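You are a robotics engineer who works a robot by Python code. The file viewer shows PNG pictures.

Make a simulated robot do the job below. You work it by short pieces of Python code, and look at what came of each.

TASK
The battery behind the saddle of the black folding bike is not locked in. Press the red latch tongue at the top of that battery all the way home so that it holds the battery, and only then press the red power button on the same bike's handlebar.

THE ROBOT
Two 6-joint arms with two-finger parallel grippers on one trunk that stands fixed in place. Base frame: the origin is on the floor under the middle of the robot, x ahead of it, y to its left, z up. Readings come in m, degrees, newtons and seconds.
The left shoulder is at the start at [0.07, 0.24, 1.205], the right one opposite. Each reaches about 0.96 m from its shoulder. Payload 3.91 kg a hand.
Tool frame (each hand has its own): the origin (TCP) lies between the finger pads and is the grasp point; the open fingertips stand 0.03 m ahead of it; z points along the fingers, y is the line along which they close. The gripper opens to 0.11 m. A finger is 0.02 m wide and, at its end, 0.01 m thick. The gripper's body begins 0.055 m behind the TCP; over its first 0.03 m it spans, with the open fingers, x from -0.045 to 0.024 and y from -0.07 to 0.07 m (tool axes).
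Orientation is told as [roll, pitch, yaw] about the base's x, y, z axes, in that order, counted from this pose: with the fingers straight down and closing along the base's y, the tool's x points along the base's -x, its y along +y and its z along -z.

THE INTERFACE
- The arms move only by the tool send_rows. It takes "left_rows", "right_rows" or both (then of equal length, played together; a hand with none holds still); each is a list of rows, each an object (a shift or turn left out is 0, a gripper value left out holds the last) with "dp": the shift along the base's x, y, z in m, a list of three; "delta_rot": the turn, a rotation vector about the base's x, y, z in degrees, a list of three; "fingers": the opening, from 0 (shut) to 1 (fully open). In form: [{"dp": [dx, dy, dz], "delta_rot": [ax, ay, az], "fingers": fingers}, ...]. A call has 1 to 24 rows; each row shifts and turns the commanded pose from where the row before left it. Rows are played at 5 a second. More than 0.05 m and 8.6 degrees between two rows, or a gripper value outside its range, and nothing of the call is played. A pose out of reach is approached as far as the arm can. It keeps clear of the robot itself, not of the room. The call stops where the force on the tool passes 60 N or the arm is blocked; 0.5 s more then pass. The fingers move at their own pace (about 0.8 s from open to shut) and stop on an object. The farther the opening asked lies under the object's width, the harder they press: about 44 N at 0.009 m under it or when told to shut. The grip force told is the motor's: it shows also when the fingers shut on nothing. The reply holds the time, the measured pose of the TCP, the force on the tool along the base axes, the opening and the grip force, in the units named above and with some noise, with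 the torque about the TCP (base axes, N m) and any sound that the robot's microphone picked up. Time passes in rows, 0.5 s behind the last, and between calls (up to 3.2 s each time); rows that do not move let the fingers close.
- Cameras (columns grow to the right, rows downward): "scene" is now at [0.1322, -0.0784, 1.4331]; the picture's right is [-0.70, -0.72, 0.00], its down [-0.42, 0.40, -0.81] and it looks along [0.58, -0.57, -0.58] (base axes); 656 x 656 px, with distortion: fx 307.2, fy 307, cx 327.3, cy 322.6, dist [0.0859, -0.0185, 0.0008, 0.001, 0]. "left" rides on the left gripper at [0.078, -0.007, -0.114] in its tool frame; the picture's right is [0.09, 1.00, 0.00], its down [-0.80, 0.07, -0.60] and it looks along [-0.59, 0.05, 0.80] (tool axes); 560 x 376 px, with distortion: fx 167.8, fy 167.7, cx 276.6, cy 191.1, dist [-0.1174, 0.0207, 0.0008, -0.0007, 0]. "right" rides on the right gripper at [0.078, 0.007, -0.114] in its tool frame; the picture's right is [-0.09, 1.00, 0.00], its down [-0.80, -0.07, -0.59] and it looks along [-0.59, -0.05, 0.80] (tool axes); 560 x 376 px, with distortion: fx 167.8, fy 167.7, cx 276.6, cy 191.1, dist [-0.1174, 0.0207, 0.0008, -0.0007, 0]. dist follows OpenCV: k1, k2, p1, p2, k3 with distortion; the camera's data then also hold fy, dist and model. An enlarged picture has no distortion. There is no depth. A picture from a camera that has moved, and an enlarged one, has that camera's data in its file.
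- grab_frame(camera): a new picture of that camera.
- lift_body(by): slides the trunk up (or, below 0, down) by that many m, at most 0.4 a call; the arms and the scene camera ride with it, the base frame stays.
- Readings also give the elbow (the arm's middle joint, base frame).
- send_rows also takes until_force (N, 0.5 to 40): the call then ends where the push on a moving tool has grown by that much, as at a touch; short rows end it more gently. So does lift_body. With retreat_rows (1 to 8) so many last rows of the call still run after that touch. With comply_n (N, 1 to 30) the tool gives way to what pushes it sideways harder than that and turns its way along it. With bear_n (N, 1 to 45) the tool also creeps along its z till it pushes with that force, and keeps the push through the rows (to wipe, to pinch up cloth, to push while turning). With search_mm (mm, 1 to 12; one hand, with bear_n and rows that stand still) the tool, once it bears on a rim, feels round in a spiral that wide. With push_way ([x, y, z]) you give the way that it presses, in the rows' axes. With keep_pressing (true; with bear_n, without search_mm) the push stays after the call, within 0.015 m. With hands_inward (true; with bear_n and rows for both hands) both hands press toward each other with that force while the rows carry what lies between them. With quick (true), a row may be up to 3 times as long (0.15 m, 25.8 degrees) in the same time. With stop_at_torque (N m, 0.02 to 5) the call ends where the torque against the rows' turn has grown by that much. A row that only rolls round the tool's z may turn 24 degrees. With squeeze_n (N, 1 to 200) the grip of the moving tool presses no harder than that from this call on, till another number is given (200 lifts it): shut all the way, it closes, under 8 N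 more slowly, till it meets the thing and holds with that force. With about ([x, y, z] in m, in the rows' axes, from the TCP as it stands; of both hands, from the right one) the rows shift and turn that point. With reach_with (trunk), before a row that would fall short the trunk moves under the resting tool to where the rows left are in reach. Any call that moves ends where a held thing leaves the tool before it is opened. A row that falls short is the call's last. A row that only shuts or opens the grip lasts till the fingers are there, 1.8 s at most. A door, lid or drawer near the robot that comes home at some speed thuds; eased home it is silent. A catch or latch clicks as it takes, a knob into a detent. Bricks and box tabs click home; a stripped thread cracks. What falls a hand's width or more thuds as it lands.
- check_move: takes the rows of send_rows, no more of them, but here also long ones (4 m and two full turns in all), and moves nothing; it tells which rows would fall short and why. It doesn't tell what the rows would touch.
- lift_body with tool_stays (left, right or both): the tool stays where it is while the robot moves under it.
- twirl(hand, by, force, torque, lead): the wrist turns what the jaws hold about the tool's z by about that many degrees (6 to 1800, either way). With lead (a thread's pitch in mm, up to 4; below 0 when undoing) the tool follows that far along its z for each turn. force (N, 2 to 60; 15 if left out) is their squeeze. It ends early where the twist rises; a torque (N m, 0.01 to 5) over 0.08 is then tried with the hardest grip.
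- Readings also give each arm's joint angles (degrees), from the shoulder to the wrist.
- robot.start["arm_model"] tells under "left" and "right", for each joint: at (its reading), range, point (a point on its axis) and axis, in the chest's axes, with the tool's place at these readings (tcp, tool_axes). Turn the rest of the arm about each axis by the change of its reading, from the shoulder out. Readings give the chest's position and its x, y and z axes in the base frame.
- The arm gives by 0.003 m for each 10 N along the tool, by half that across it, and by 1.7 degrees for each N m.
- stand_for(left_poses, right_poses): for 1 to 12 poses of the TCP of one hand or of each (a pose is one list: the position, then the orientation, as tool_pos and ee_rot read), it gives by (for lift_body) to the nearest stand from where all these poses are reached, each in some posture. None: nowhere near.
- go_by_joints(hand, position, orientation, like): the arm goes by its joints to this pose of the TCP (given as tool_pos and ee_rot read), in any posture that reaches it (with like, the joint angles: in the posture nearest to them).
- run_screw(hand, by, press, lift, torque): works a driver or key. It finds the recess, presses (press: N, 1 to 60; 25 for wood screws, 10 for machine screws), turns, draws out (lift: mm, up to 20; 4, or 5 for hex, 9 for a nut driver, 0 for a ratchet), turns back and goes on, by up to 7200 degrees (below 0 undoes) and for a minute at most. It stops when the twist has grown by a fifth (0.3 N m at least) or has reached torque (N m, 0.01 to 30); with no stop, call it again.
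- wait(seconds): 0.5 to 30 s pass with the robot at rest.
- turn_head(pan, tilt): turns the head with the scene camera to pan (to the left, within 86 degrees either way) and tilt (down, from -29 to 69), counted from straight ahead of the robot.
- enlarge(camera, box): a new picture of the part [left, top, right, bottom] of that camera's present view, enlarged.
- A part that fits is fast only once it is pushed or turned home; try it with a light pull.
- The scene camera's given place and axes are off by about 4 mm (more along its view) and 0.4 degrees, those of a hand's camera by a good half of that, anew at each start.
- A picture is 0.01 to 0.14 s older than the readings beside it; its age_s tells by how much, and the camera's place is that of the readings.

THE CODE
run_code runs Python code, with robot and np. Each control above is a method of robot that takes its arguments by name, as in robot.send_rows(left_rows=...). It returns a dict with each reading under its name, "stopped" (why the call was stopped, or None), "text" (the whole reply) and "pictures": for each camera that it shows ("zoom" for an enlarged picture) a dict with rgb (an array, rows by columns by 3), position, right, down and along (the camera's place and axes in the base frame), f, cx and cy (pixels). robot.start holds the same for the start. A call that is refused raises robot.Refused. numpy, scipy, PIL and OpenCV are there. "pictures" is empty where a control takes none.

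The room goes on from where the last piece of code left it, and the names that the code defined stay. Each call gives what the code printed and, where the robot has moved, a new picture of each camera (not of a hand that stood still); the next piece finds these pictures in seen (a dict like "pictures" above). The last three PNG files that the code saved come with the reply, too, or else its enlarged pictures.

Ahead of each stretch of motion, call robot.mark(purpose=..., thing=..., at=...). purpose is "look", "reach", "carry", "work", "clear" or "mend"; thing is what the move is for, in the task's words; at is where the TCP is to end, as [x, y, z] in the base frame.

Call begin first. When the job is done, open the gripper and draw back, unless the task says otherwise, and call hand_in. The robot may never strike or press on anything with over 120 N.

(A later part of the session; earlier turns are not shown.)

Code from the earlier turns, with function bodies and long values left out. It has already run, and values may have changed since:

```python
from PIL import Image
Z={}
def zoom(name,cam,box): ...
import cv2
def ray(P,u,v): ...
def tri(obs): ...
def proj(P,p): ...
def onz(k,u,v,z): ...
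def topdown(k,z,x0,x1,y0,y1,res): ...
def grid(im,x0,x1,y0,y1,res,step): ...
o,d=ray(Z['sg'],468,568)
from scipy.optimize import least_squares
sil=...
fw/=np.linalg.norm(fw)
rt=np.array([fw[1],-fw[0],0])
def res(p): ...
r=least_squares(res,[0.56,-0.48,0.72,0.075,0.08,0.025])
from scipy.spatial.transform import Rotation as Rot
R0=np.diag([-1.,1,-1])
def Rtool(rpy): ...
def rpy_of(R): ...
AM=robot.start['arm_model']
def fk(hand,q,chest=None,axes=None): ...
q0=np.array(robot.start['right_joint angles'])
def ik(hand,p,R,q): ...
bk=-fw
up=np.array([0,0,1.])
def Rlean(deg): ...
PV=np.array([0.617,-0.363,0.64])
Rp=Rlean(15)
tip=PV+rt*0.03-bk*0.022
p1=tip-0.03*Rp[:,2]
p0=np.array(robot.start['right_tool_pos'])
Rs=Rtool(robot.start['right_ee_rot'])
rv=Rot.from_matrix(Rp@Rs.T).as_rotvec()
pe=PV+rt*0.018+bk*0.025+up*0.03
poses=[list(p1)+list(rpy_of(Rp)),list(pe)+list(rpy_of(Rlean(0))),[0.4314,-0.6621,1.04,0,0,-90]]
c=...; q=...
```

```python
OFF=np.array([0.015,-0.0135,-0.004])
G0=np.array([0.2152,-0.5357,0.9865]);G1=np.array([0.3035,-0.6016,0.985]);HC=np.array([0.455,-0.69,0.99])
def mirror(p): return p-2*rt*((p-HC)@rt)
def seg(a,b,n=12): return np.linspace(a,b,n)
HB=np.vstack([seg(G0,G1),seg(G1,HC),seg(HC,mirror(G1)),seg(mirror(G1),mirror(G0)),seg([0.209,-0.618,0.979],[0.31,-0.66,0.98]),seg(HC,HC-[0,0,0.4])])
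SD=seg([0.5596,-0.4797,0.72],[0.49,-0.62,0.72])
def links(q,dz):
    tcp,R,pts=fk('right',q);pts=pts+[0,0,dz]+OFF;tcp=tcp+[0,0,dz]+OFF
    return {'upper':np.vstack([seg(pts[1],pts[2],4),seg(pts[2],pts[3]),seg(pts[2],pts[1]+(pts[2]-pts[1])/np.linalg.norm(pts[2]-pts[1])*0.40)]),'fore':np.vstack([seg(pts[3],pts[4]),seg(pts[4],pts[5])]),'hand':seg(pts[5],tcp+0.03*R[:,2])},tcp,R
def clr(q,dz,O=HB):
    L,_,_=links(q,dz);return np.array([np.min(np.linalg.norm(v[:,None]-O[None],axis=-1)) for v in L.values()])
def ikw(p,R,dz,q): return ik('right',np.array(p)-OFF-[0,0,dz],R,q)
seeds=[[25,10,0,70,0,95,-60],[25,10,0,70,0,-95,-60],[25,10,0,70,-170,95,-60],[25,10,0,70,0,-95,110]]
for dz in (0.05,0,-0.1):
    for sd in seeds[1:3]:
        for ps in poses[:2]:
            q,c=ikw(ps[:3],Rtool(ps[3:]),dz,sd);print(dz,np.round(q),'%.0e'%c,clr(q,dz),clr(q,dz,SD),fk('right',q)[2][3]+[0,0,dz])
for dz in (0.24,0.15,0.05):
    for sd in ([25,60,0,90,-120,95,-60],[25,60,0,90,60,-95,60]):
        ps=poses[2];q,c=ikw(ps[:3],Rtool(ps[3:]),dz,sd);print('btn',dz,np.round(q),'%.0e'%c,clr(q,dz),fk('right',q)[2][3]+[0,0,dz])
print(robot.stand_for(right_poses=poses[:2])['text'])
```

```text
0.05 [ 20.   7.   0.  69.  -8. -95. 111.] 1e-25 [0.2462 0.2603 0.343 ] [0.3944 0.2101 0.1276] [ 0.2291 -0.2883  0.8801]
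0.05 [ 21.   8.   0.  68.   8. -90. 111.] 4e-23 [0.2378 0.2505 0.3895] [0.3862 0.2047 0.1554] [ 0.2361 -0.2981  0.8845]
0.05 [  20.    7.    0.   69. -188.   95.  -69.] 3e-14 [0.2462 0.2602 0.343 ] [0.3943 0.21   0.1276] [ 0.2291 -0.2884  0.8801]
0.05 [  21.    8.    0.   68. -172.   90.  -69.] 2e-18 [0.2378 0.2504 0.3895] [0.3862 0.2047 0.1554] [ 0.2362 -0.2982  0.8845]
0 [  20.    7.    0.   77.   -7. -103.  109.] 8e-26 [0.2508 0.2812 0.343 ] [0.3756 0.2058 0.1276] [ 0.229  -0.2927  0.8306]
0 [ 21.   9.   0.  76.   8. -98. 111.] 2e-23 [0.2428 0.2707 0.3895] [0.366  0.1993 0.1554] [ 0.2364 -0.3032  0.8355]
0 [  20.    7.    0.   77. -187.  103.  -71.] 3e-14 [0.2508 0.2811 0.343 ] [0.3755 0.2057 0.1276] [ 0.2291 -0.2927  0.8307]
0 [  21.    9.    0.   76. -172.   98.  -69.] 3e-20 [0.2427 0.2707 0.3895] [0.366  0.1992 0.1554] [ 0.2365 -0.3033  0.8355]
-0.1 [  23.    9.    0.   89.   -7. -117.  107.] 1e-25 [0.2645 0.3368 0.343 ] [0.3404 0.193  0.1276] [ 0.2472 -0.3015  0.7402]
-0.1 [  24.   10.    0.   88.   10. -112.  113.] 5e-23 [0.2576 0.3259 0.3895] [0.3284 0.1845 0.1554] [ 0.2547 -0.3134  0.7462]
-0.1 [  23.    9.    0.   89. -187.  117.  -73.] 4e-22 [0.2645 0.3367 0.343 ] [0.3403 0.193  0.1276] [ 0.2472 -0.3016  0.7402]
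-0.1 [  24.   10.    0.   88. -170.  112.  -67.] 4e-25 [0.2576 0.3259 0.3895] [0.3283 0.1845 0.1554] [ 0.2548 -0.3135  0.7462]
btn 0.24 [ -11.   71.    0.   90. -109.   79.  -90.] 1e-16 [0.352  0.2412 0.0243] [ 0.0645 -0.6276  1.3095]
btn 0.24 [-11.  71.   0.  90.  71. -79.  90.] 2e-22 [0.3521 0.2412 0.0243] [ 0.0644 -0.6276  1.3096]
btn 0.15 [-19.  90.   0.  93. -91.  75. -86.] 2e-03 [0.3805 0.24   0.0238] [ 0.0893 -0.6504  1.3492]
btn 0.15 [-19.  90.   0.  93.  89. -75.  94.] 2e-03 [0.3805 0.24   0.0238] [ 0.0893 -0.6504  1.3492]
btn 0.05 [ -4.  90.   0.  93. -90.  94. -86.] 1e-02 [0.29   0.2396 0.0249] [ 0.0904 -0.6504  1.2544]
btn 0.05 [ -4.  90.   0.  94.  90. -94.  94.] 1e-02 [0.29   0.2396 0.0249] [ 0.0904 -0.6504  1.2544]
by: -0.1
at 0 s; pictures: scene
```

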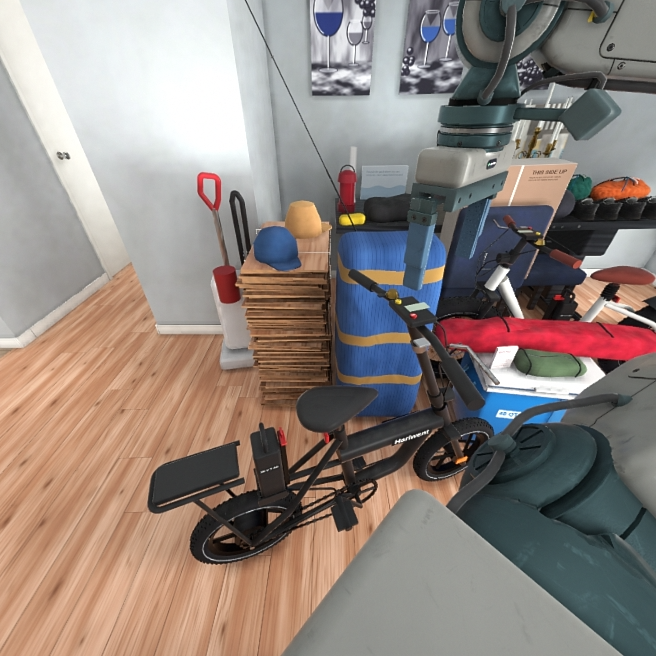

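```python
def jpath(qa,qb,dz,verbose=False):
    a=links(qa,dz)[1];b=links(qb,dz)[1];cs=[];dev=[];sd=[]
    for s in np.linspace(0,1,41):
        q=qa+(qb-qa)*s;_,t,R=links(q,dz);cs.append(clr(q,dz));sd.append(clr(q,dz,SD).min())
        u=np.clip((t-a)@(b-a)/((b-a)@(b-a)),0,1);dev.append(np.linalg.norm(t-a-u*(b-a)))
        if verbose and round(s*40)%4==0: print(round(s,2),t,R[:,2],cs[-1],round(sd[-1],3))
    return np.min(cs,0),round(max(dev),3),round(min(sd),3)
for dz in (0,0.1,0.15,0.2,0.24):
    for h in (0.12,0.25,0.35):
        g=p1+up*h
        q,c=ikw(g,Rp,dz,seeds[3]);print(dz,h,np.round(q),'%.0e'%c,jpath(q0,q,dz))
for dz in (0.1,0.15,0.2):
    for ps in poses[:2]:
        print(dz,np.round(ikw(ps[:3],Rtool(ps[3:]),dz,seeds[3])[0]),robot.stand_for(right_poses=[list(np.array(ps)-[0,0,dz,0,0,0])])['text'],
          robot.check_move(right_rows=[{'dp':list(np.array(ps[:3])-p0-up*dz),'delta_rot':list(Rot.from_matrix(Rtool(ps[3:])@Rs.T).as_rotvec(degrees=True))}])['text'])
```

```text
0 0.12 [  24.    9.    0.   91.   -7. -120.  106.] 1e-22 (array([0.0084, 0.0113, 0.1375]), np.float64(0.379), np.float64(0.099))
0 0.25 [  33.   10.    0.   99.   -9. -137.  102.] 5e-14 (array([0.0047, 0.0047, 0.175 ]), np.float64(0.36), np.float64(0.199))
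0 0.35 [  43.   10.    0.  101.  -13. -148.   95.] 4e-17 (array([0.0172, 0.0271, 0.2062]), np.float64(0.358), np.float64(0.289))
0.1 0.12 [  20.    8.    0.   80.   -7. -106.  109.] 3e-16 (array([0.0441, 0.0447, 0.134 ]), np.float64(0.405), np.float64(0.1))
0.1 0.25 [  26.    9.    0.   93.   -7. -124.  105.] 2e-20 (array([0.052 , 0.0589, 0.1848]), np.float64(0.373), np.float64(0.201))
0.1 0.35 [  33.   10.    0.   99.   -9. -137.  102.] 5e-14 (array([0.0737, 0.0822, 0.2255]), np.float64(0.36), np.float64(0.292))
0.15 0.12 [ 20.   7.   0.  73.  -8. -98. 110.] 9e-17 (array([0.0825, 0.0825, 0.1273]), np.float64(0.422), np.float64(0.1))
0.15 0.25 [  23.    9.    0.   89.   -7. -117.  107.] 5e-24 (array([0.0871, 0.0901, 0.1876]), np.float64(0.383), np.float64(0.203))
0.15 0.35 [  29.   10.    0.   97.   -8. -131.  104.] 6e-17 (array([0.1025, 0.1098, 0.2326]), np.float64(0.365), np.float64(0.292))
0.2 0.12 [ 21.   6.   0.  64.  -8. -90. 111.] 1e-26 (array([0.1253, 0.1256, 0.119 ]), np.float64(0.443), np.float64(0.1))
0.2 0.25 [  21.    8.    0.   84.   -7. -110.  108.] 1e-14 (array([0.1257, 0.126 , 0.1885]), np.float64(0.396), np.float64(0.203))
0.2 0.35 [  26.    9.    0.   93.   -7. -124.  105.] 3e-20 (array([0.1354, 0.14  , 0.2376]), np.float64(0.373), np.float64(0.292))
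0.24 0.12 [ 22.   6.   0.  55.  -9. -83. 113.] 3e-21 (array([0.1623, 0.1635, 0.111 ]), np.float64(0.464), np.float64(0.099))
0.24 0.25 [  20.    7.    0.   78.   -7. -104.  109.] 1e-16 (array([0.1583, 0.1583, 0.1862]), np.float64(0.408), np.float64(0.203))
0.24 0.35 [  23.    9.    0.   90.   -7. -119.  107.] 2e-23 (array([0.1649, 0.1669, 0.2393]), np.float64(0.381), np.float64(0.292))
0.1 [ 21.   6.   0.  60.  -8. -86. 112.] by: -0.2 right hand would fall short: row 1 (row 1: joint 2 at its end (1 is at the shoulder); short by 0.381 m and 55.0 degrees; another posture of the arm reaches the last pose; with reach_with the robot looks for a place from which the rows are in reach)
0.1 [ 22.   7.   0.  59.   7. -81. 110.] by: -0.2 right hand would fall short: row 1 (row 1: joint 2 at its end (1 is at the shoulder); short by 0.375 m and 54.0 degrees; another posture of the arm reaches the last pose; with reach_with the robot looks for a place from which the rows are in reach)
0.15 [ 24.   6.   0.  47.  -9. -77. 114.] by: -0.2 right hand would fall short: row 1 (row 1: joint 2 at its end (1 is at the shoulder); short by 0.411 m and 57.0 degrees; another posture of the arm reaches the last pose; with reach_with the robot looks for a place from which the rows are in reach)
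0.15 [ 25.   7.   0.  46.   6. -72. 109.] by: -0.2 right hand would fall short: row 1 (row 1: joint 2 at its end (1 is at the shoulder); short by 0.409 m and 54.0 degrees; another posture of the arm reaches the last pose; with reach_with the robot looks for a place from which the rows are in reach)
0.2 [ 30.   5.   0.  27. -11. -64. 116.] by: -0.3 right hand would fall short: row 1 (row 1: joint 2 at its end (1 is at the shoulder); short by 0.44 m and 57.0 degrees; another posture of the arm reaches the last pose; with reach_with the robot looks for a place from which the rows are in reach)
0.2 [ 32.   6.   0.  27.   6. -59. 107.] by: -0.3 right hand would fall short: row 1 (row 1: joint 2 at its end (1 is at the shoulder); short by 0.441 m and 56.0 degrees; the last pose is in reach with the trunk moved by -0.1 m; with reach_with the robot looks for a place from which the rows are in reach)
at 0 s; pictures: scene
```

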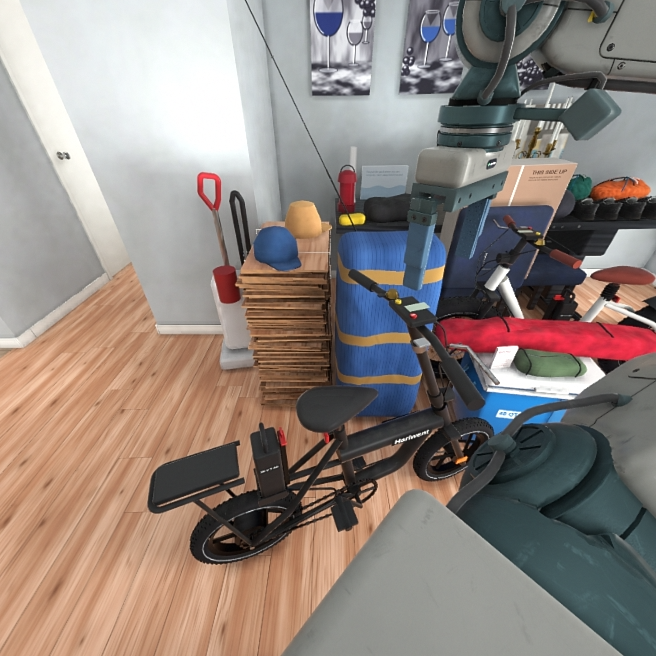

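```python
S0=robot.start['pictures']['scene'];Rr=robot.start['pictures']['right'];Ll=robot.start['pictures']['left']
# rod: plane from right camera, rays from the scene camera
o,d1=ray(Rr,156,335);_,d2=ray(Rr,154,372);n=np.cross(d1,d2)
for uv in [(338,197),(290,95),(246,2)]:
    oo,dd=ray(S0,*uv);print('rod',oo+dd*((o-oo)@n)/(dd@n))
print('blue cap',tri([(S0,275,246),(Ll,22,265)]))
BT=np.array([0.4314,-0.6621,1.011])
for yaw in (-113,-90):
  for tilt in (0,10):
    Rb=Rot.from_rotvec([0,-tilt,0],degrees=True).as_matrix()@Rtool([0,0,yaw])
    q=np.array([20,8,0,80,0,-100,110.])
    for p in [(0.61,-0.335,0.9),(0.57,-0.42,1.0),(0.52,-0.51,1.07),(0.47,-0.6,1.09),(0.4314,-0.6621,1.08),(0.4314,-0.6621,1.035)]:
        q,c=ikw(p,Rb,0.24,q);print(yaw,tilt,p,np.round(q),'%.0e'%c,clr(q,0.24))
```

```text
rod [ 1.386  -1.3806  0.9991]
rod [ 1.8311 -1.4418  1.4341]
rod [ 2.262  -1.5144  1.8294]
blue cap (array([ 1.1637, -0.7823,  0.9385]), [7.8, 7.8])
-113 0 (0.61, -0.335, 0.9) [ 21.   9.   0.  75.   8. -96. 111.] 2e-19 [0.2366 0.2368 0.3848]
-113 0 (0.57, -0.42, 1.0) [  18.   23.    0.   91.   23. -109.  113.] 1e-19 [0.1599 0.1599 0.2912]
-113 0 (0.52, -0.51, 1.07) [  14.   43.    0.   98.   44. -110.  119.] 3e-20 [0.1707 0.1707 0.195 ]
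-113 0 (0.47, -0.6, 1.09) [  2.  63.   0.  97.  64. -95. 119.] 6e-19 [0.2971 0.2806 0.1109]
-113 0 (0.4314, -0.6621, 1.08) [-17.  81.   0.  93.  80. -74. 116.] 1e-19 [0.4151 0.2812 0.0622]
-113 0 (0.4314, -0.6621, 1.035) [-11.  70.   0.  89.  70. -79. 112.] 2e-18 [0.346  0.2362 0.0202]
-113 10 (0.61, -0.335, 0.9) [ 16.  10.   0.  81.  10. -88. 112.] 3e-16 [0.2253 0.225  0.3755]
-113 10 (0.57, -0.42, 1.0) [ 13.  25.   0.  96.  26. -99. 116.] 2e-19 [0.1478 0.1476 0.2911]
-113 10 (0.52, -0.51, 1.07) [  7.  48.   0. 103.  48. -96. 123.] 3e-19 [0.1992 0.1942 0.1977]
-113 10 (0.47, -0.6, 1.09) [-11.  75.   0. 101.  71. -72. 125.] 3e-17 [0.377  0.2968 0.1133]
-113 10 (0.4314, -0.6621, 1.08) [-27.  90.   0.  94.  88. -59. 117.] 7e-03 [0.4653 0.2778 0.0604]
-113 10 (0.4314, -0.6621, 1.035) [-30.  85.   0.  93.  82. -51. 117.] 2e-22 [0.4414 0.234  0.0222]
-90 0 (0.61, -0.335, 0.9) [ 21.   9.   0.  75.   8. -96.  88.] 9e-29 [0.2366 0.2368 0.3848]
-90 0 (0.57, -0.42, 1.0) [  18.   23.    0.   91.   23. -109.   90.] 1e-19 [0.1599 0.1599 0.2912]
-90 0 (0.52, -0.51, 1.07) [  14.   43.    0.   98.   44. -110.   96.] 3e-20 [0.1708 0.1708 0.195 ]
-90 0 (0.47, -0.6, 1.09) [  2.  63.   0.  97.  64. -95.  96.] 8e-19 [0.2972 0.2806 0.1109]
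-90 0 (0.4314, -0.6621, 1.08) [-17.  81.   0.  93.  80. -74.  93.] 1e-19 [0.4152 0.2812 0.0622]
-90 0 (0.4314, -0.6621, 1.035) [-11.  70.   0.  89.  70. -79.  89.] 2e-18 [0.346  0.2362 0.0202]
-90 10 (0.61, -0.335, 0.9) [ 16.  10.   0.  81.  10. -88.  89.] 3e-25 [0.2253 0.225  0.3755]
-90 10 (0.57, -0.42, 1.0) [ 13.  25.   0.  96.  26. -99.  93.] 2e-19 [0.1478 0.1476 0.2911]
-90 10 (0.52, -0.51, 1.07) [  7.  48.   0. 103.  48. -96. 100.] 3e-19 [0.1992 0.1942 0.1977]
-90 10 (0.47, -0.6, 1.09) [-11.  75.   0. 101.  71. -72. 102.] 3e-17 [0.377  0.2968 0.1133]
-90 10 (0.4314, -0.6621, 1.08) [-27.  90.   0.  94.  88. -59.  94.] 7e-03 [0.4653 0.2778 0.0604]
-90 10 (0.4314, -0.6621, 1.035) [-30.  85.   0.  93.  82. -51.  94.] 2e-24 [0.4415 0.234  0.0222]
at 0 s; pictures: none, as the robot has not moved
```

```python
g=p1+up*0.25
qg,c=ikw(g,Rp,0.235,seeds[3]);print(g,qg)
robot.mark(purpose='reach',thing='red latch tongue at the top of the battery',at=[float(v) for v in p1])
r=robot.lift_body(by=0.235);print(r['text'])
if r['stopped'] is None and r['chest position'][2]>1.42:
    try:
        r=robot.go_by_joints(hand='right',position=[float(v) for v in g],orientation=[float(v) for v in rpy_of(Rp)],like=[float(v) for v in qg]);print(r['text'])
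    except robot.Refused as e: print('refused',e)
```

```text
[ 0.5838 -0.364   0.919 ] [  20.318     7.5052    0.       79.1366   -7.2135 -104.8578  109.1104]
time: 3.4
left_tool_pos: [0.4534, 0.3733, 1.3862]
left_ee_rot: [0.3, -0.6, -0.3]
left_contact_force: [-0.2, 0.1, 0.8]
left_ft_torque: [0.0, -0.02, -0.04]
left_opening: 0.1096
left_gripper_force: 0.1
left_joint angles: [-8.5, 141.6, 0.0, 121.2, 133.5, -56.9, 22.1]
left_elbow: [0.137, 0.4947, 1.7539]
right_tool_pos: [0.2834, -0.4222, 1.5248]
right_ee_rot: [0.2, 0.3, -0.3]
right_contact_force: [0.1, -0.4, 0.4]
right_ft_torque: [0.01, 0.03, 0.0]
right_opening: 0.1099
right_gripper_force: 0.1
right_joint angles: [34.1, 127.9, 0.0, 127.7, -41.9, 97.3, -150.6]
right_elbow: [-0.0546, -0.5636, 1.6613]
trunk travel left (down, up): [-0.935, 0.005]
chest position: [0.0183, -0.0163, 1.4419]
chest axes: [[0.9999, 0.0002, -0.0128], [0.0, 0.9999, 0.0113], [0.0128, -0.0113, 0.9999]]
head pan, tilt: [-44.2, 34.5]
time: 10.9
left_tool_pos: [0.4533, 0.3748, 1.3865]
left_ee_rot: [0.4, -0.5, -0.4]
left_contact_force: [-0.6, -0.3, 0.1]
left_ft_torque: [0.04, 0.0, 0.0]
left_opening: 0.1096
left_gripper_force: 0.0
left_joint angles: [-7.9, 141.5, 0.0, 121.6, 133.2, -57.2, 22.4]
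left_elbow: [0.1345, 0.494, 1.7538]
right_tool_pos: [0.5862, -0.365, 0.9194]
right_ee_rot: [0.1, -15.1, -113.6]
right_contact_force: [0.5, -0.1, 0.1]
right_ft_torque: [-0.02, 0.01, 0.02]
right_opening: 0.1099
right_gripper_force: 0.0
right_joint angles: [20.5, 7.9, 0.0, 79.8, -7.6, -104.9, 109.0]
right_elbow: [0.231, -0.2968, 1.0648]
trunk travel left (down, up): [-0.935, 0.005]
chest position: [0.0203, -0.0144, 1.4422]
chest axes: [[0.9999, 0.0002, -0.0138], [-0.0001, 1.0, 0.009], [0.0138, -0.009, 0.9999]]
head pan, tilt: [-44.2, 34.6]
at 11 s; pictures: scene, right, left
```

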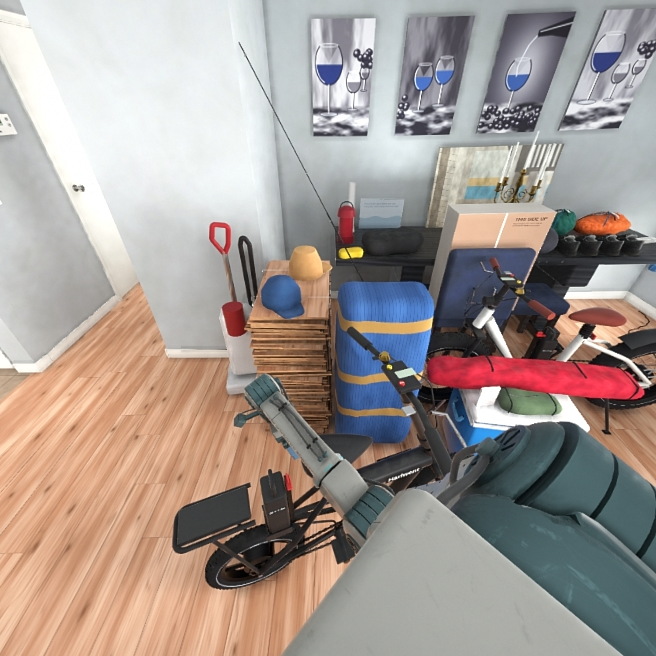

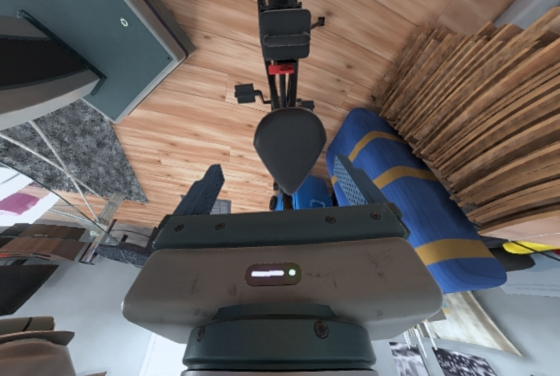

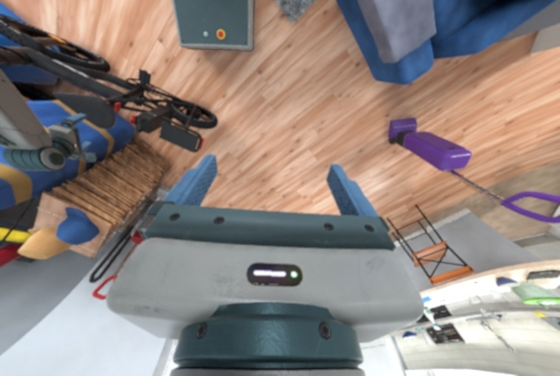

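```python
zoom('ra','right',[236,24,329,86])
zoom('sb','scene',[382,362,422,402])
robot.mark(purpose='reach',thing='red latch tongue at the top of the battery',at=[float(v) for v in p1])
r=robot.lift_body(by=-0.16);print(r['text'])
P=robot.grab_frame(camera='right')['pictures']['right'];c=proj(P,PV);print(c)
zoom('rb','right',[int(c[0]-54),int(c[1]-40),int(c[0]+39),int(c[1]+22)])
```

```text
time: 13.5
left_tool_pos: [0.4535, 0.3735, 1.2285]
left_ee_rot: [0.3, -0.4, -0.4]
left_contact_force: [0.4, -0.5, -0.1]
left_ft_torque: [0.0, -0.03, 0.01]
left_opening: 0.1096
left_gripper_force: 0.1
left_joint angles: [-8.2, 142.0, 0.0, 121.4, 133.8, -56.8, 22.1]
left_elbow: [0.1392, 0.4914, 1.6003]
right_tool_pos: [0.5838, -0.3653, 0.7591]
right_ee_rot: [0.0, -15.0, -113.6]
right_contact_force: [0.3, -0.1, 0.2]
right_ft_torque: [-0.05, 0.0, -0.04]
right_opening: 0.1099
right_gripper_force: 0.1
right_joint angles: [20.9, 8.1, 0.0, 79.2, -7.3, -104.7, 108.9]
right_elbow: [0.2362, -0.2975, 0.909]
trunk travel left (down, up): [-0.775, 0.165]
chest position: [0.0177, -0.0114, 1.282]
chest axes: [[0.9999, 0.0, -0.0134], [0.0002, 1.0, 0.0091], [0.0134, -0.0091, 0.9999]]
head pan, tilt: [-44.2, 34.6]
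[295.5534 102.5095]
at 14 s; pictures: scene, right, left, 041_zoom.png, 042_zoom.png, 045_zoom.png
```

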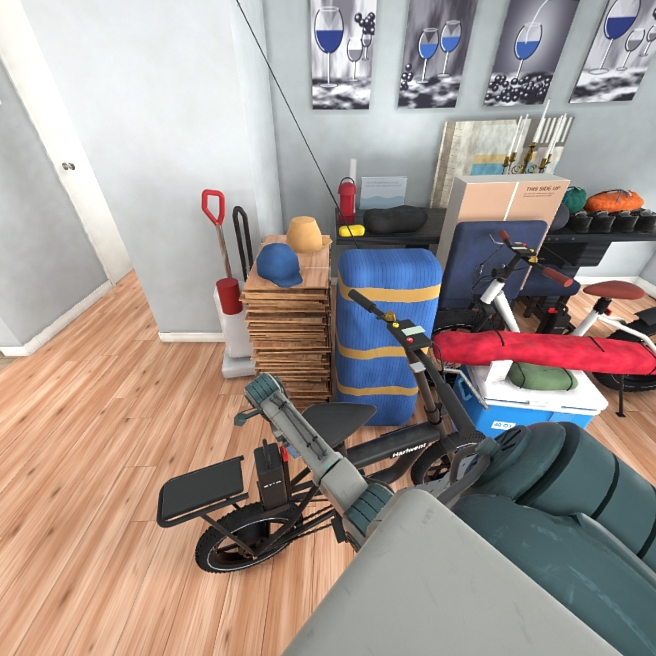

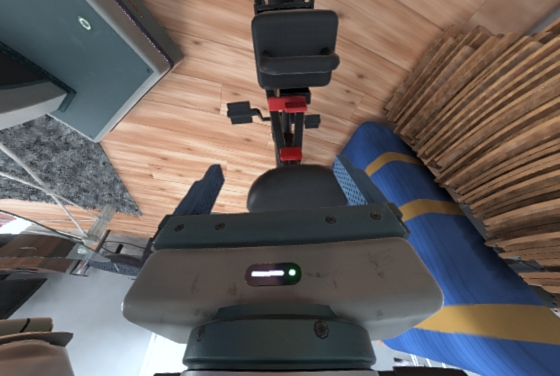

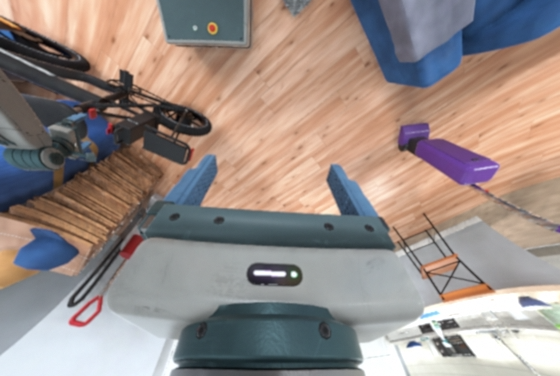

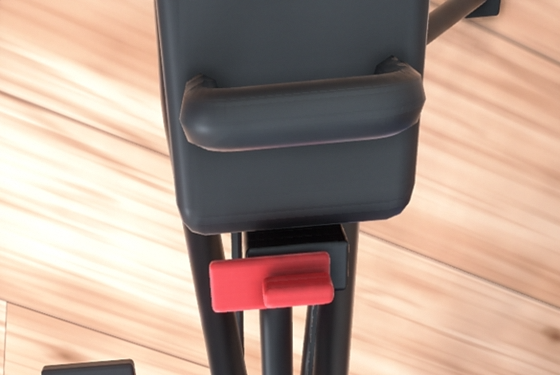

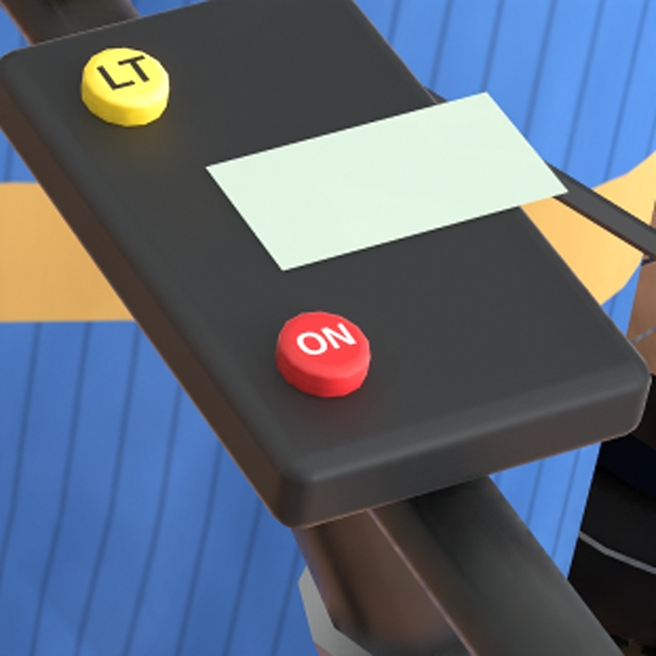

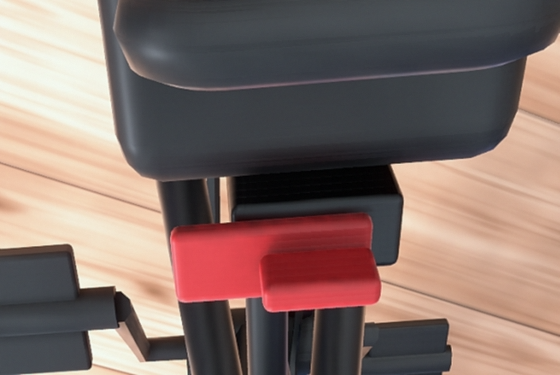

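```python
def bike(p): q=np.array(p)-PV;return np.round(np.array([q@rt,q@bk,p[2]])*1000,1)
pts={
'tip front':[('s3',402,412),('l2',146,110),('r1',236,160),('ra',213,312),('rb',177,302)],
'tip rear':[('s3',317,436),('l2',212,130),('r1',264,169),('ra',210,263),('rb',171,234)],
'far rear':[('s3',262,229),('l2',224,257),('ra',329,254),('rb',370,219)],
'fin near':[('s3',325,266),('l2',127,192),('r1',236,215),('ra',265,298),('rb',264,298)],
'fin far':[('s3',294,157),('l2',140,263),('r1',218,260),('ra',333,294),('rb',380,290)],
'post far rear':[('s3',246,222),('ra',347,242),('rb',403,197)],
'post near rear':[('s3',293,400),('l2',232,170),('ra',247,249),('rb',233,208)],
'post far front':[('s3',328,201),('ra',345,289),('rb',397,264)],
'batt near front':[('s3',272,556),('l2',272,125),('ra',186,230),('rb',132,175)],
}
for k,o in pts.items():
    p,e=tri(o);print(k,p,bike(p),e)
    p,e=tri([x for x in o if x[0][0]=='r']);print('    hand only',bike(p),e)
PL=seen['left'];c=proj(PL,PV+up*0.05);print(c)
zoom('l5','left',[int(c[0]-42),int(c[1]-28),int(c[0]+42),int(c[1]+28)])
c=proj(seen['scene'],PV+up*0.05);print(c)
zoom('s8','scene',[int(c[0]-30),int(c[1]-30),int(c[0]+30),int(c[1]+30)])
pose_b=(np.array(r['right_tool_pos']),Rtool(r['right_ee_rot']))
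print('ON',tri([('s4',301,250),('r2',333,293),('sb',325,345)]))
```

```text
tip front [ 0.5825 -0.3547  0.6451] [ 34.9  -6.2 645.1] [2.8, 1.3, 2.5, 0.3, 1.4]
    hand only [ 34.9  -5.5 644. ] [1.8, 0.9, 1.2]
tip rear [ 0.589  -0.3413  0.6435] [ 34.4   8.7 643.5] [3.7, 2.6, 2.6, 0.4, 1.1]
    hand only [ 34.4   9.5 643.3] [1.9, 0.9, 1.2]
far rear [ 0.6298 -0.3611  0.6438] [-11.    6.9 643.8] [1.8, 1.3, 0.5, 1.2]
    hand only [-11.3   6.8 640.6] [0.3, 0.3]
fin near [ 0.6036 -0.3564  0.6627] [ 14.9   0.6 662.7] [3.0, 1.7, 2.3, 0.6, 1.6]
    hand only [ 14.8   1.3 660.7] [1.6, 0.8, 1.0]
fin far [ 0.6262 -0.3664  0.6635] [ -9.8   0.5 663.5] [2.1, 1.3, 2.2, 0.7, 1.5]
    hand only [-10.    1.4 663.5] [1.7, 1.3, 1.0]
post far rear [ 0.6378 -0.3624  0.638 ] [-18.8   8.8 638. ] [1.2, 0.8, 0.9]
    hand only [-18.7   9.2 637.2] [0.6, 0.6]
post near rear [ 0.6027 -0.3466  0.6375] [ 19.6   9.3 637.5] [1.5, 1.9, 1.0, 1.5]
    hand only [ 19.4   9.7 634.3] [0.3, 0.3]
post far front [ 0.6316 -0.376   0.6368] [-18.6  -6.1 636.8] [1.3, 1.1, 1.0]
    hand only [-18.3  -5.2 637.5] [0.8, 0.8]
batt near front [ 0.5859 -0.3301  0.6325] [ 41.7  17.7 632.5] [1.2, 1.0, 0.8, 0.5]
    hand only [ 42.2  15.5 625. ] [0.3, 0.3]
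[102.0615 134.5992]
[282.1435 441.3244]
ON (array([ 0.4329, -0.6645,  1.0104]), [0.9, 2.5, 2.7])
at 14 s; pictures: 047_zoom.png, 048_zoom.png
```

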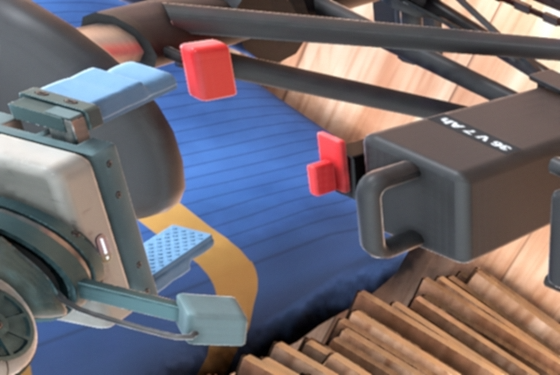

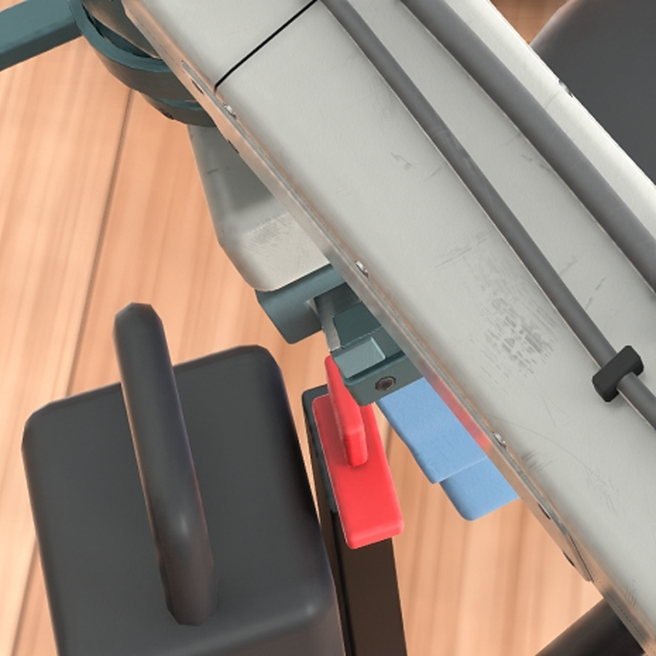

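```python
def W(r_,b_,z_): p=PV+rt*r_/1000+bk*b_/1000;p[2]=z_/1000;return p
def cur(r): return np.array(r['right_tool_pos']),Rtool(r['right_ee_rot'])
def mkrows(start,poses,fingers=None):
    rows=[];p,R=start
    for pn,Rn in poses:
        row={'dp':[float(v) for v in pn-p],'delta_rot':[float(v) for v in Rot.from_matrix(Rn@R.T).as_rotvec(degrees=True)]}
        if fingers is not None: row['fingers']=fingers
        rows.append(row);p,R=pn,Rn
    return rows
def show(r):
    print('\n'.join(l for l in r['text'].split('\n') if not l.startswith(('left','chest axes','head','trunk'))));print('stopped',r['stopped'])
    p,R=cur(r);print('tip',bike(p+0.03*R[:,2]),'corner',bike(p+R@CN))
CN=np.array([0.01,0.01,0.03])  # leading corner of the shut fingertips (rear, bike's left)
print(Rp[:,1]@rt)
goal=W(25.5,-12,640.5)-Rp@CN
ease=lambda s:0.5-0.5*np.cos(np.pi*s)
st=(cur(r)[0],Rp)
robot.mark(purpose='reach',thing='red latch tongue at the top of the battery',at=[float(v) for v in goal])
r=robot.send_rows(right_rows=mkrows(st,[(st[0]+(goal-st[0])*ease(i/10),Rp) for i in range(1,11)],0.0));show(r)
def views(tag,c0=None):
    c0=W(15,0,650) if c0 is None else c0
    for cam,w,h in (('right',60,40),('left',21,14),('scene',20,20)):
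        P=robot.grab_frame(camera=cam)['pictures'][cam];c=proj(P,c0)
        zoom(cam[0]+tag,cam,[int(c[0]-w),int(c[1]-h),int(c[0]+w),int(c[1]+h)])
views('c');pose_c=cur(r)
```

```text
-0.9999999999999999
time: 16.8
right_tool_pos: [0.5792, -0.3598, 0.6723]
right_ee_rot: [-0.3, -14.9, -113.5]
right_contact_force: [-0.1, 0.2, 0.5]
right_ft_torque: [-0.04, 0.03, -0.01]
right_opening: 0.0
right_gripper_force: 32.0
right_joint angles: [20.2, 6.8, 0.0, 66.5, -8.0, -91.6, 111.2]
right_elbow: [0.2318, -0.2889, 0.9073]
right joints allow a turn about the tool's z of: [60.0, -280.0]
chest position: [0.018, -0.0113, 1.282]
stopped None
tip [ 36.1 -19.9 643.3] corner [ 26.1 -10.2 640.7]
at 17 s; pictures: scene, right, 051_zoom.png, 053_zoom.png, 055_zoom.png
```

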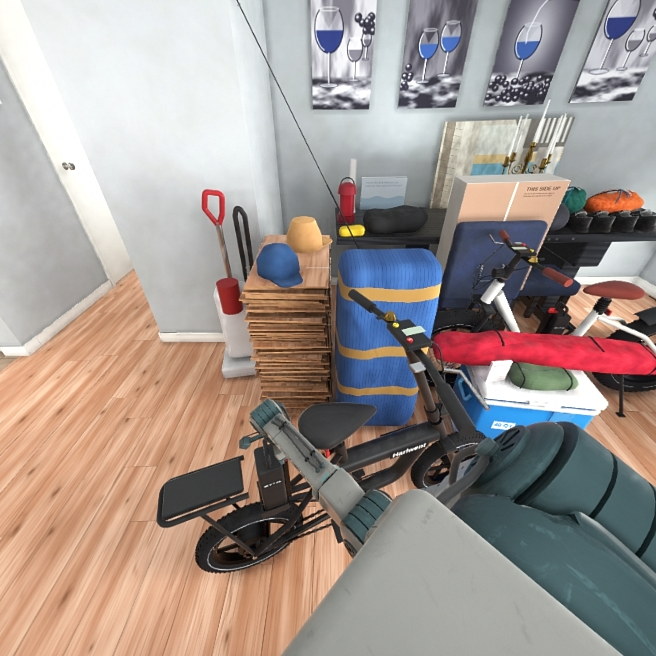

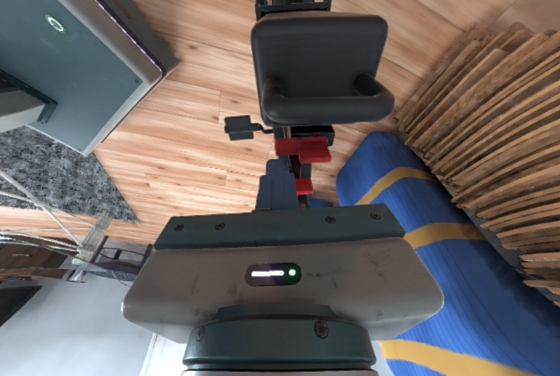

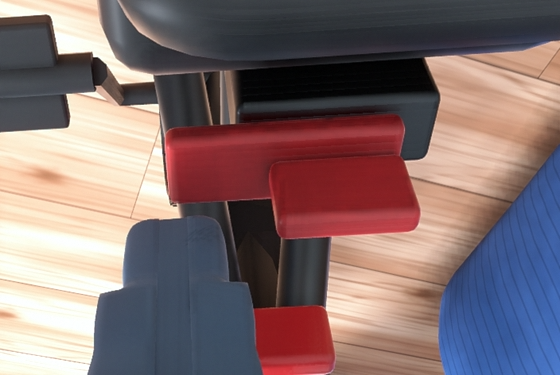

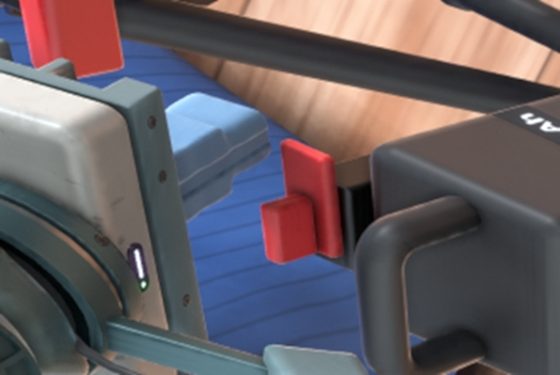

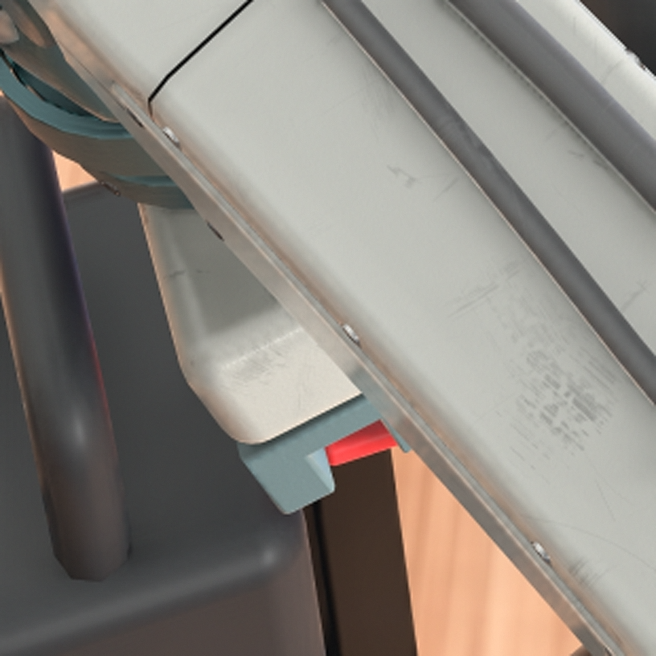

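```python
for k,o in {'finger edge mid':[('rc',186,217),('lc',269,138)],'plate tip front top':[('rc',170,203),('lc',282,140)],'plate tip rear top':[('rc',166,141),('lc',327,158)],'plate tip rear bottom':[('rc',167,128),('lc',336,155)],'post near rear':[('rc',238,104),('lc',346,189)],'fin near':[('rc',280,226),('lc',267,206)]}.items():
    p,e=tri(o);print(k,bike(p),e)
print('finger by reading',bike(pose_c[0]+pose_c[1]@np.array([0.01,0,0.03])))
for k,o in {'tip front':[('ra',213,312),('rb',177,302),('rc',170,203)],'post far rear':[('ra',347,242),('rb',403,197),('rc',440,94)],'post near rear':[('ra',247,249),('rb',233,208),('rc',238,104)],'post far front':[('ra',345,289),('rb',397,264),('rc',427,158)]}.items():
    p,e=tri(o);print(k,bike(p),e)
def boxedges(f,lo,hi):
    import itertools
    V=[np.array(v) for v in itertools.product(*zip(lo,hi))]
    return [(f(*a),f(*b)) for i,a in enumerate(V) for b in V[i+1:] if (a!=b).sum()==1]
def overlay(k,pose,extra=(),sc=2):
    im=cv2.resize(np.ascontiguousarray(Z[k]['rgb']).astype(np.uint8),None,fx=sc,fy=sc,interpolation=cv2.INTER_CUBIC)
    im=(255*(im/255.)**0.7).astype(np.uint8)
    items=[(boxedges(W,(-18.8,-6,620),(19.6,9.4,637.4)),(255,255,0)),(boxedges(W,(-45,17,620),(45,86,637.4)),(0,255,255)),
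           (boxedges(lambda x,y,z:pose[0]+pose[1]@np.array([x,y,z]),(-.01,-.01,0.01),(.01,.01,.03)),(255,0,255))]+list(extra)
    for E,col in items:
        for a,b in E:
            cv2.line(im,tuple(int(v) for v in np.round((proj(k,a)+.5)*sc)),tuple(int(v) for v in np.round((proj(k,b)+.5)*sc)),col,1,cv2.LINE_AA)
    return im
ex=[(boxedges(W,(-11.5,-6.5,639),(35.5,9.5,644.5)),(0,255,0))]
Image.fromarray(np.vstack([overlay('rc',pose_c,ex),overlay('lc',pose_c,ex)])).save('ov.png')
```

```text
finger edge mid [ 32.  -10.9 641.1] [0.2, 0.2]
plate tip front top [ 34.9  -4.9 643.2] [0.0, 0.0]
plate tip rear top [ 34.4   9.  641.9] [0.2, 0.2]
plate tip rear bottom [ 34.2   8.5 637. ] [0.1, 0.1]
post near rear [ 20.5  11.7 637.1] [0.5, 0.5]
fin near [ 14.9   2.3 661.5] [0.5, 0.5]
finger by reading [ 36.1 -10.2 640.7]
tip front [ 34.7  -7.6 639.9] [0.2, 0.6, 0.5]
post far rear [-19.2   7.9 632.9] [0.5, 0.9, 0.3]
post near rear [ 19.6   9.  631.9] [0.2, 0.6, 0.5]
post far front [-18.8  -6.5 633.8] [0.8, 0.9, 0.2]
at 17 s; pictures: ov.png
```

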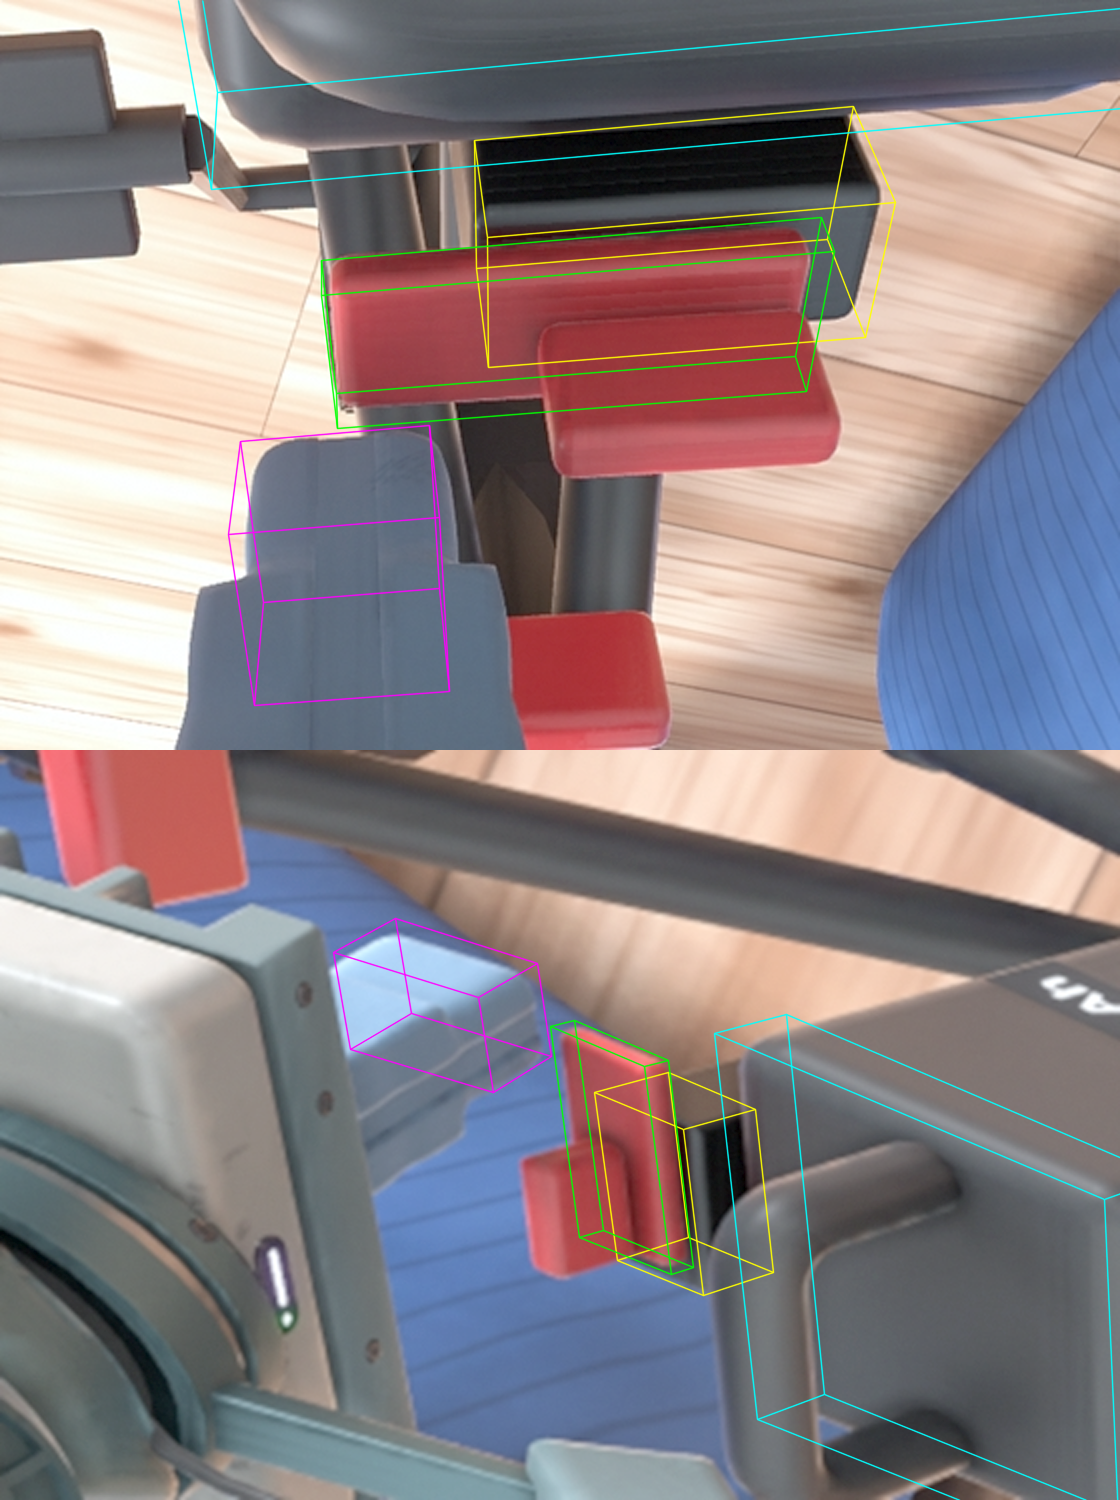

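```python
from scipy import ndimage as ndi
def tob(p): q=p-PV;return np.stack([q@rt,q@bk,p[...,2]],-1)*1000
def redcont(k,n=70):
    im=Z[k]['rgb'].astype(float);s=im[...,0]-np.maximum(im[...,1],im[...,2])
    ratio=s/(im[...,0]+15);m=(ratio>0.36)&(im[...,2]>im[...,1]-14)&(s>30)
    m=ndi.binary_closing(m,iterations=3);m=ndi.binary_fill_holes(m);m=ndi.binary_opening(m,iterations=2)
    lab,_=ndi.label(m);c=proj(k,W(22,1,643));m=lab==lab[int(c[1]),int(c[0])]
    cs=max(cv2.findContours(m.astype(np.uint8),0,1)[0],key=len)[:,0].astype(float)
    return cs[np.linspace(0,len(cs)-1,n).astype(int)]
VW=['s3','l2','r4','ra','rb','rc','lc']
CT={k:redcont(k) for k in VW}
def rays(k,uv):
    P=Z[k];uv=np.array(uv,float);d=((uv[:,:1]-P['cx'])/P['f'])*P['right']+((uv[:,1:]-P['cy'])/P['f'])*P['down']+P['along']
    return P['position'],d/np.linalg.norm(d,axis=1)[:,None]
def sdbox(Q,lo,hi,rad):
    lo=np.array(lo);hi=np.array(hi);q=np.abs(Q-(lo+hi)/2)-((hi-lo)/2-rad)
    return np.linalg.norm(np.maximum(q,0),axis=-1)+np.minimum(q.max(-1),0)-rad
def samples(k,uv,off,span=0.05,n=301):
    o,d=rays(k,uv);v=W(10,0,645)-o;D=np.linalg.norm(v);v/=D;e1=np.cross(v,rt+0.3*bk);e1/=np.linalg.norm(e1);e2=np.cross(v,e1)
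    o=o+(e1*off[0]+e2*off[1])/1000
    return o+d[:,None]*(D+np.linspace(-span,span,n))[None,:,None]
def rotz(Q,a): c,s=np.cos(np.radians(a)),np.sin(np.radians(a));return np.stack([c*Q[...,0]+s*Q[...,1],-s*Q[...,0]+c*Q[...,1],Q[...,2]],-1)
def f(x):
    out=[]
    for i,k in enumerate(VW):
        off=x[12+2*i:14+2*i];Q=rotz(tob(samples(k,CT[k],off)),x[11])
        a=sdbox(Q,(x[0],x[2]-x[3],x[4]),(x[1],x[2]+x[3],x[5]),x[10]);b=sdbox(Q,(x[6],x[2]-x[8],x[4]),(x[7],x[2]+x[8],x[9]),x[10])
        out+= [np.minimum(a,b).min(1),off*(0.3 if k in('rc','rb') else 0.1)]
    return np.concatenate(out)
x0=np.r_[-11.5,35.5,1.5,8,637,643,-10.5,15.5,3,663,1.5,0,np.zeros(14)]
F=least_squares(f,x0,loss='soft_l1',f_scale=0.3,diff_step=None);print(np.round(F.x,1),np.std(F.fun))
OF={k:F.x[12+2*i:14+2*i] for i,k in enumerate(VW)}
ims=[]
for k in VW:
    im=np.ascontiguousarray(Z[k]['rgb']).astype(np.uint8).copy()
    for u,v in CT[k]: cv2.circle(im,(int(u),int(v)),1,(0,255,0),-1)
    c=CT[k].mean(0).astype(int);im=cv2.copyMakeBorder(im,200,200,200,200,0);ims.append(im[c[1]+30:c[1]+370,c[0]+50:c[0]+350])
Image.fromarray(np.vstack([np.hstack(ims[:4]),np.hstack(ims[4:]+[ims[0]*0])])).save('ct.png')
BS={'s3':[(55,180),(100,166),(150,153),(180,151),(200,167),(214,200),(240,300),(275,440)],
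'l2':[(266,128),(272,116),(300,105),(380,81),(460,58),(268,160),(273,200)],
'lc':[(371,160),(380,144),(420,128),(480,108),(374,205)],
'ra':[(165,100),(175,190),(188,230),(205,235),(380,220),(402,210),(413,185),(417,140),(428,30)],
'rb':[(108,90),(118,150),(135,176),(160,181),(440,160),(490,151),(515,115),(524,70)],
'rc':[(103,35),(120,64),(150,73),(470,53)],
'r4':[(262,290),(290,305),(320,315),(405,330),(440,270),(478,190),(455,100)]}
def fb(x):
    return np.concatenate([sdbox(rotz(tob(samples(k,uv,OF[k],0.15,601)),F.x[11]),(x[0],x[2],450),(x[1],x[3],x[4]),x[5]).min(1) for k,uv in BS.items()])
Fb=least_squares(fb,[-45,45,17,86,635,7],loss='soft_l1',f_scale=0.5);print('battery',np.round(Fb.x,1),np.round(Fb.fun,1))
FS={'rc':[(123,270),(125,245),(132,226),(150,219),(200,215),(217,221),(226,245),(229,270)],'lc':[(205,93),(230,100),(255,110),(265,120),(268,135),(270,150),(262,162),(245,172)]}
def ff(x):
    out=[]
    for k,uv in FS.items():
        Q=(samples(k,uv,OF[k])-pose_c[0]-(rt*x[0]+bk*x[1]+up*x[2])/1000)@pose_c[1]*1000
        out.append(sdbox(Q,(-10,-x[3],-10),(10,x[3],30),x[4]).min(1))
    return np.concatenate(out)
Ff=least_squares(ff,[0,0,0,10,3],loss='soft_l1',f_scale=0.5);print('finger',np.round(Ff.x,1),np.round(Ff.fun,1))
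```

```text
[-12.   33.8  -1.2   8.  637.3 642.1 -11.8  13.    2.9 660.4   1.5   1.5
  -0.5  -2.1   1.3   0.6  -4.    2.5  -0.5   1.3  -0.9   0.4  -1.    1.7
  -1.1   0.1] 0.3845664667165298
battery [-44.6  45.   12.   87.  634.1   9.2] [-0.3 -0.  -0.2  0.  -0.5 -0.4 -0.1  0.  -0.1 -0.3 -0.2  0.7  1.3  0.3
  0.4  0.  -0.5  1.   2.4  0.2 -0.2 -0.5 -0.2  0.1  0.1 -0.4 -0.2 -0.1
  0.6  0.1 -0.1  0.3 -0.1 -0.1  0.   0.   0.2 -0.6 -0.1 -0.1  0.1 -0.6
  0.5  0.7  0.   0.5 -1.5  0.2]
finger [-2.8 -1.9 -0.9 10.5  3.8] [-0.1  0.  -0.   0.4  0.4 -0.2 -0.  -0.   0.2  0.3 -0.5 -0.3 -0.1 -0.2
  0.2  0.1]
at 17 s; pictures: ct.png
```

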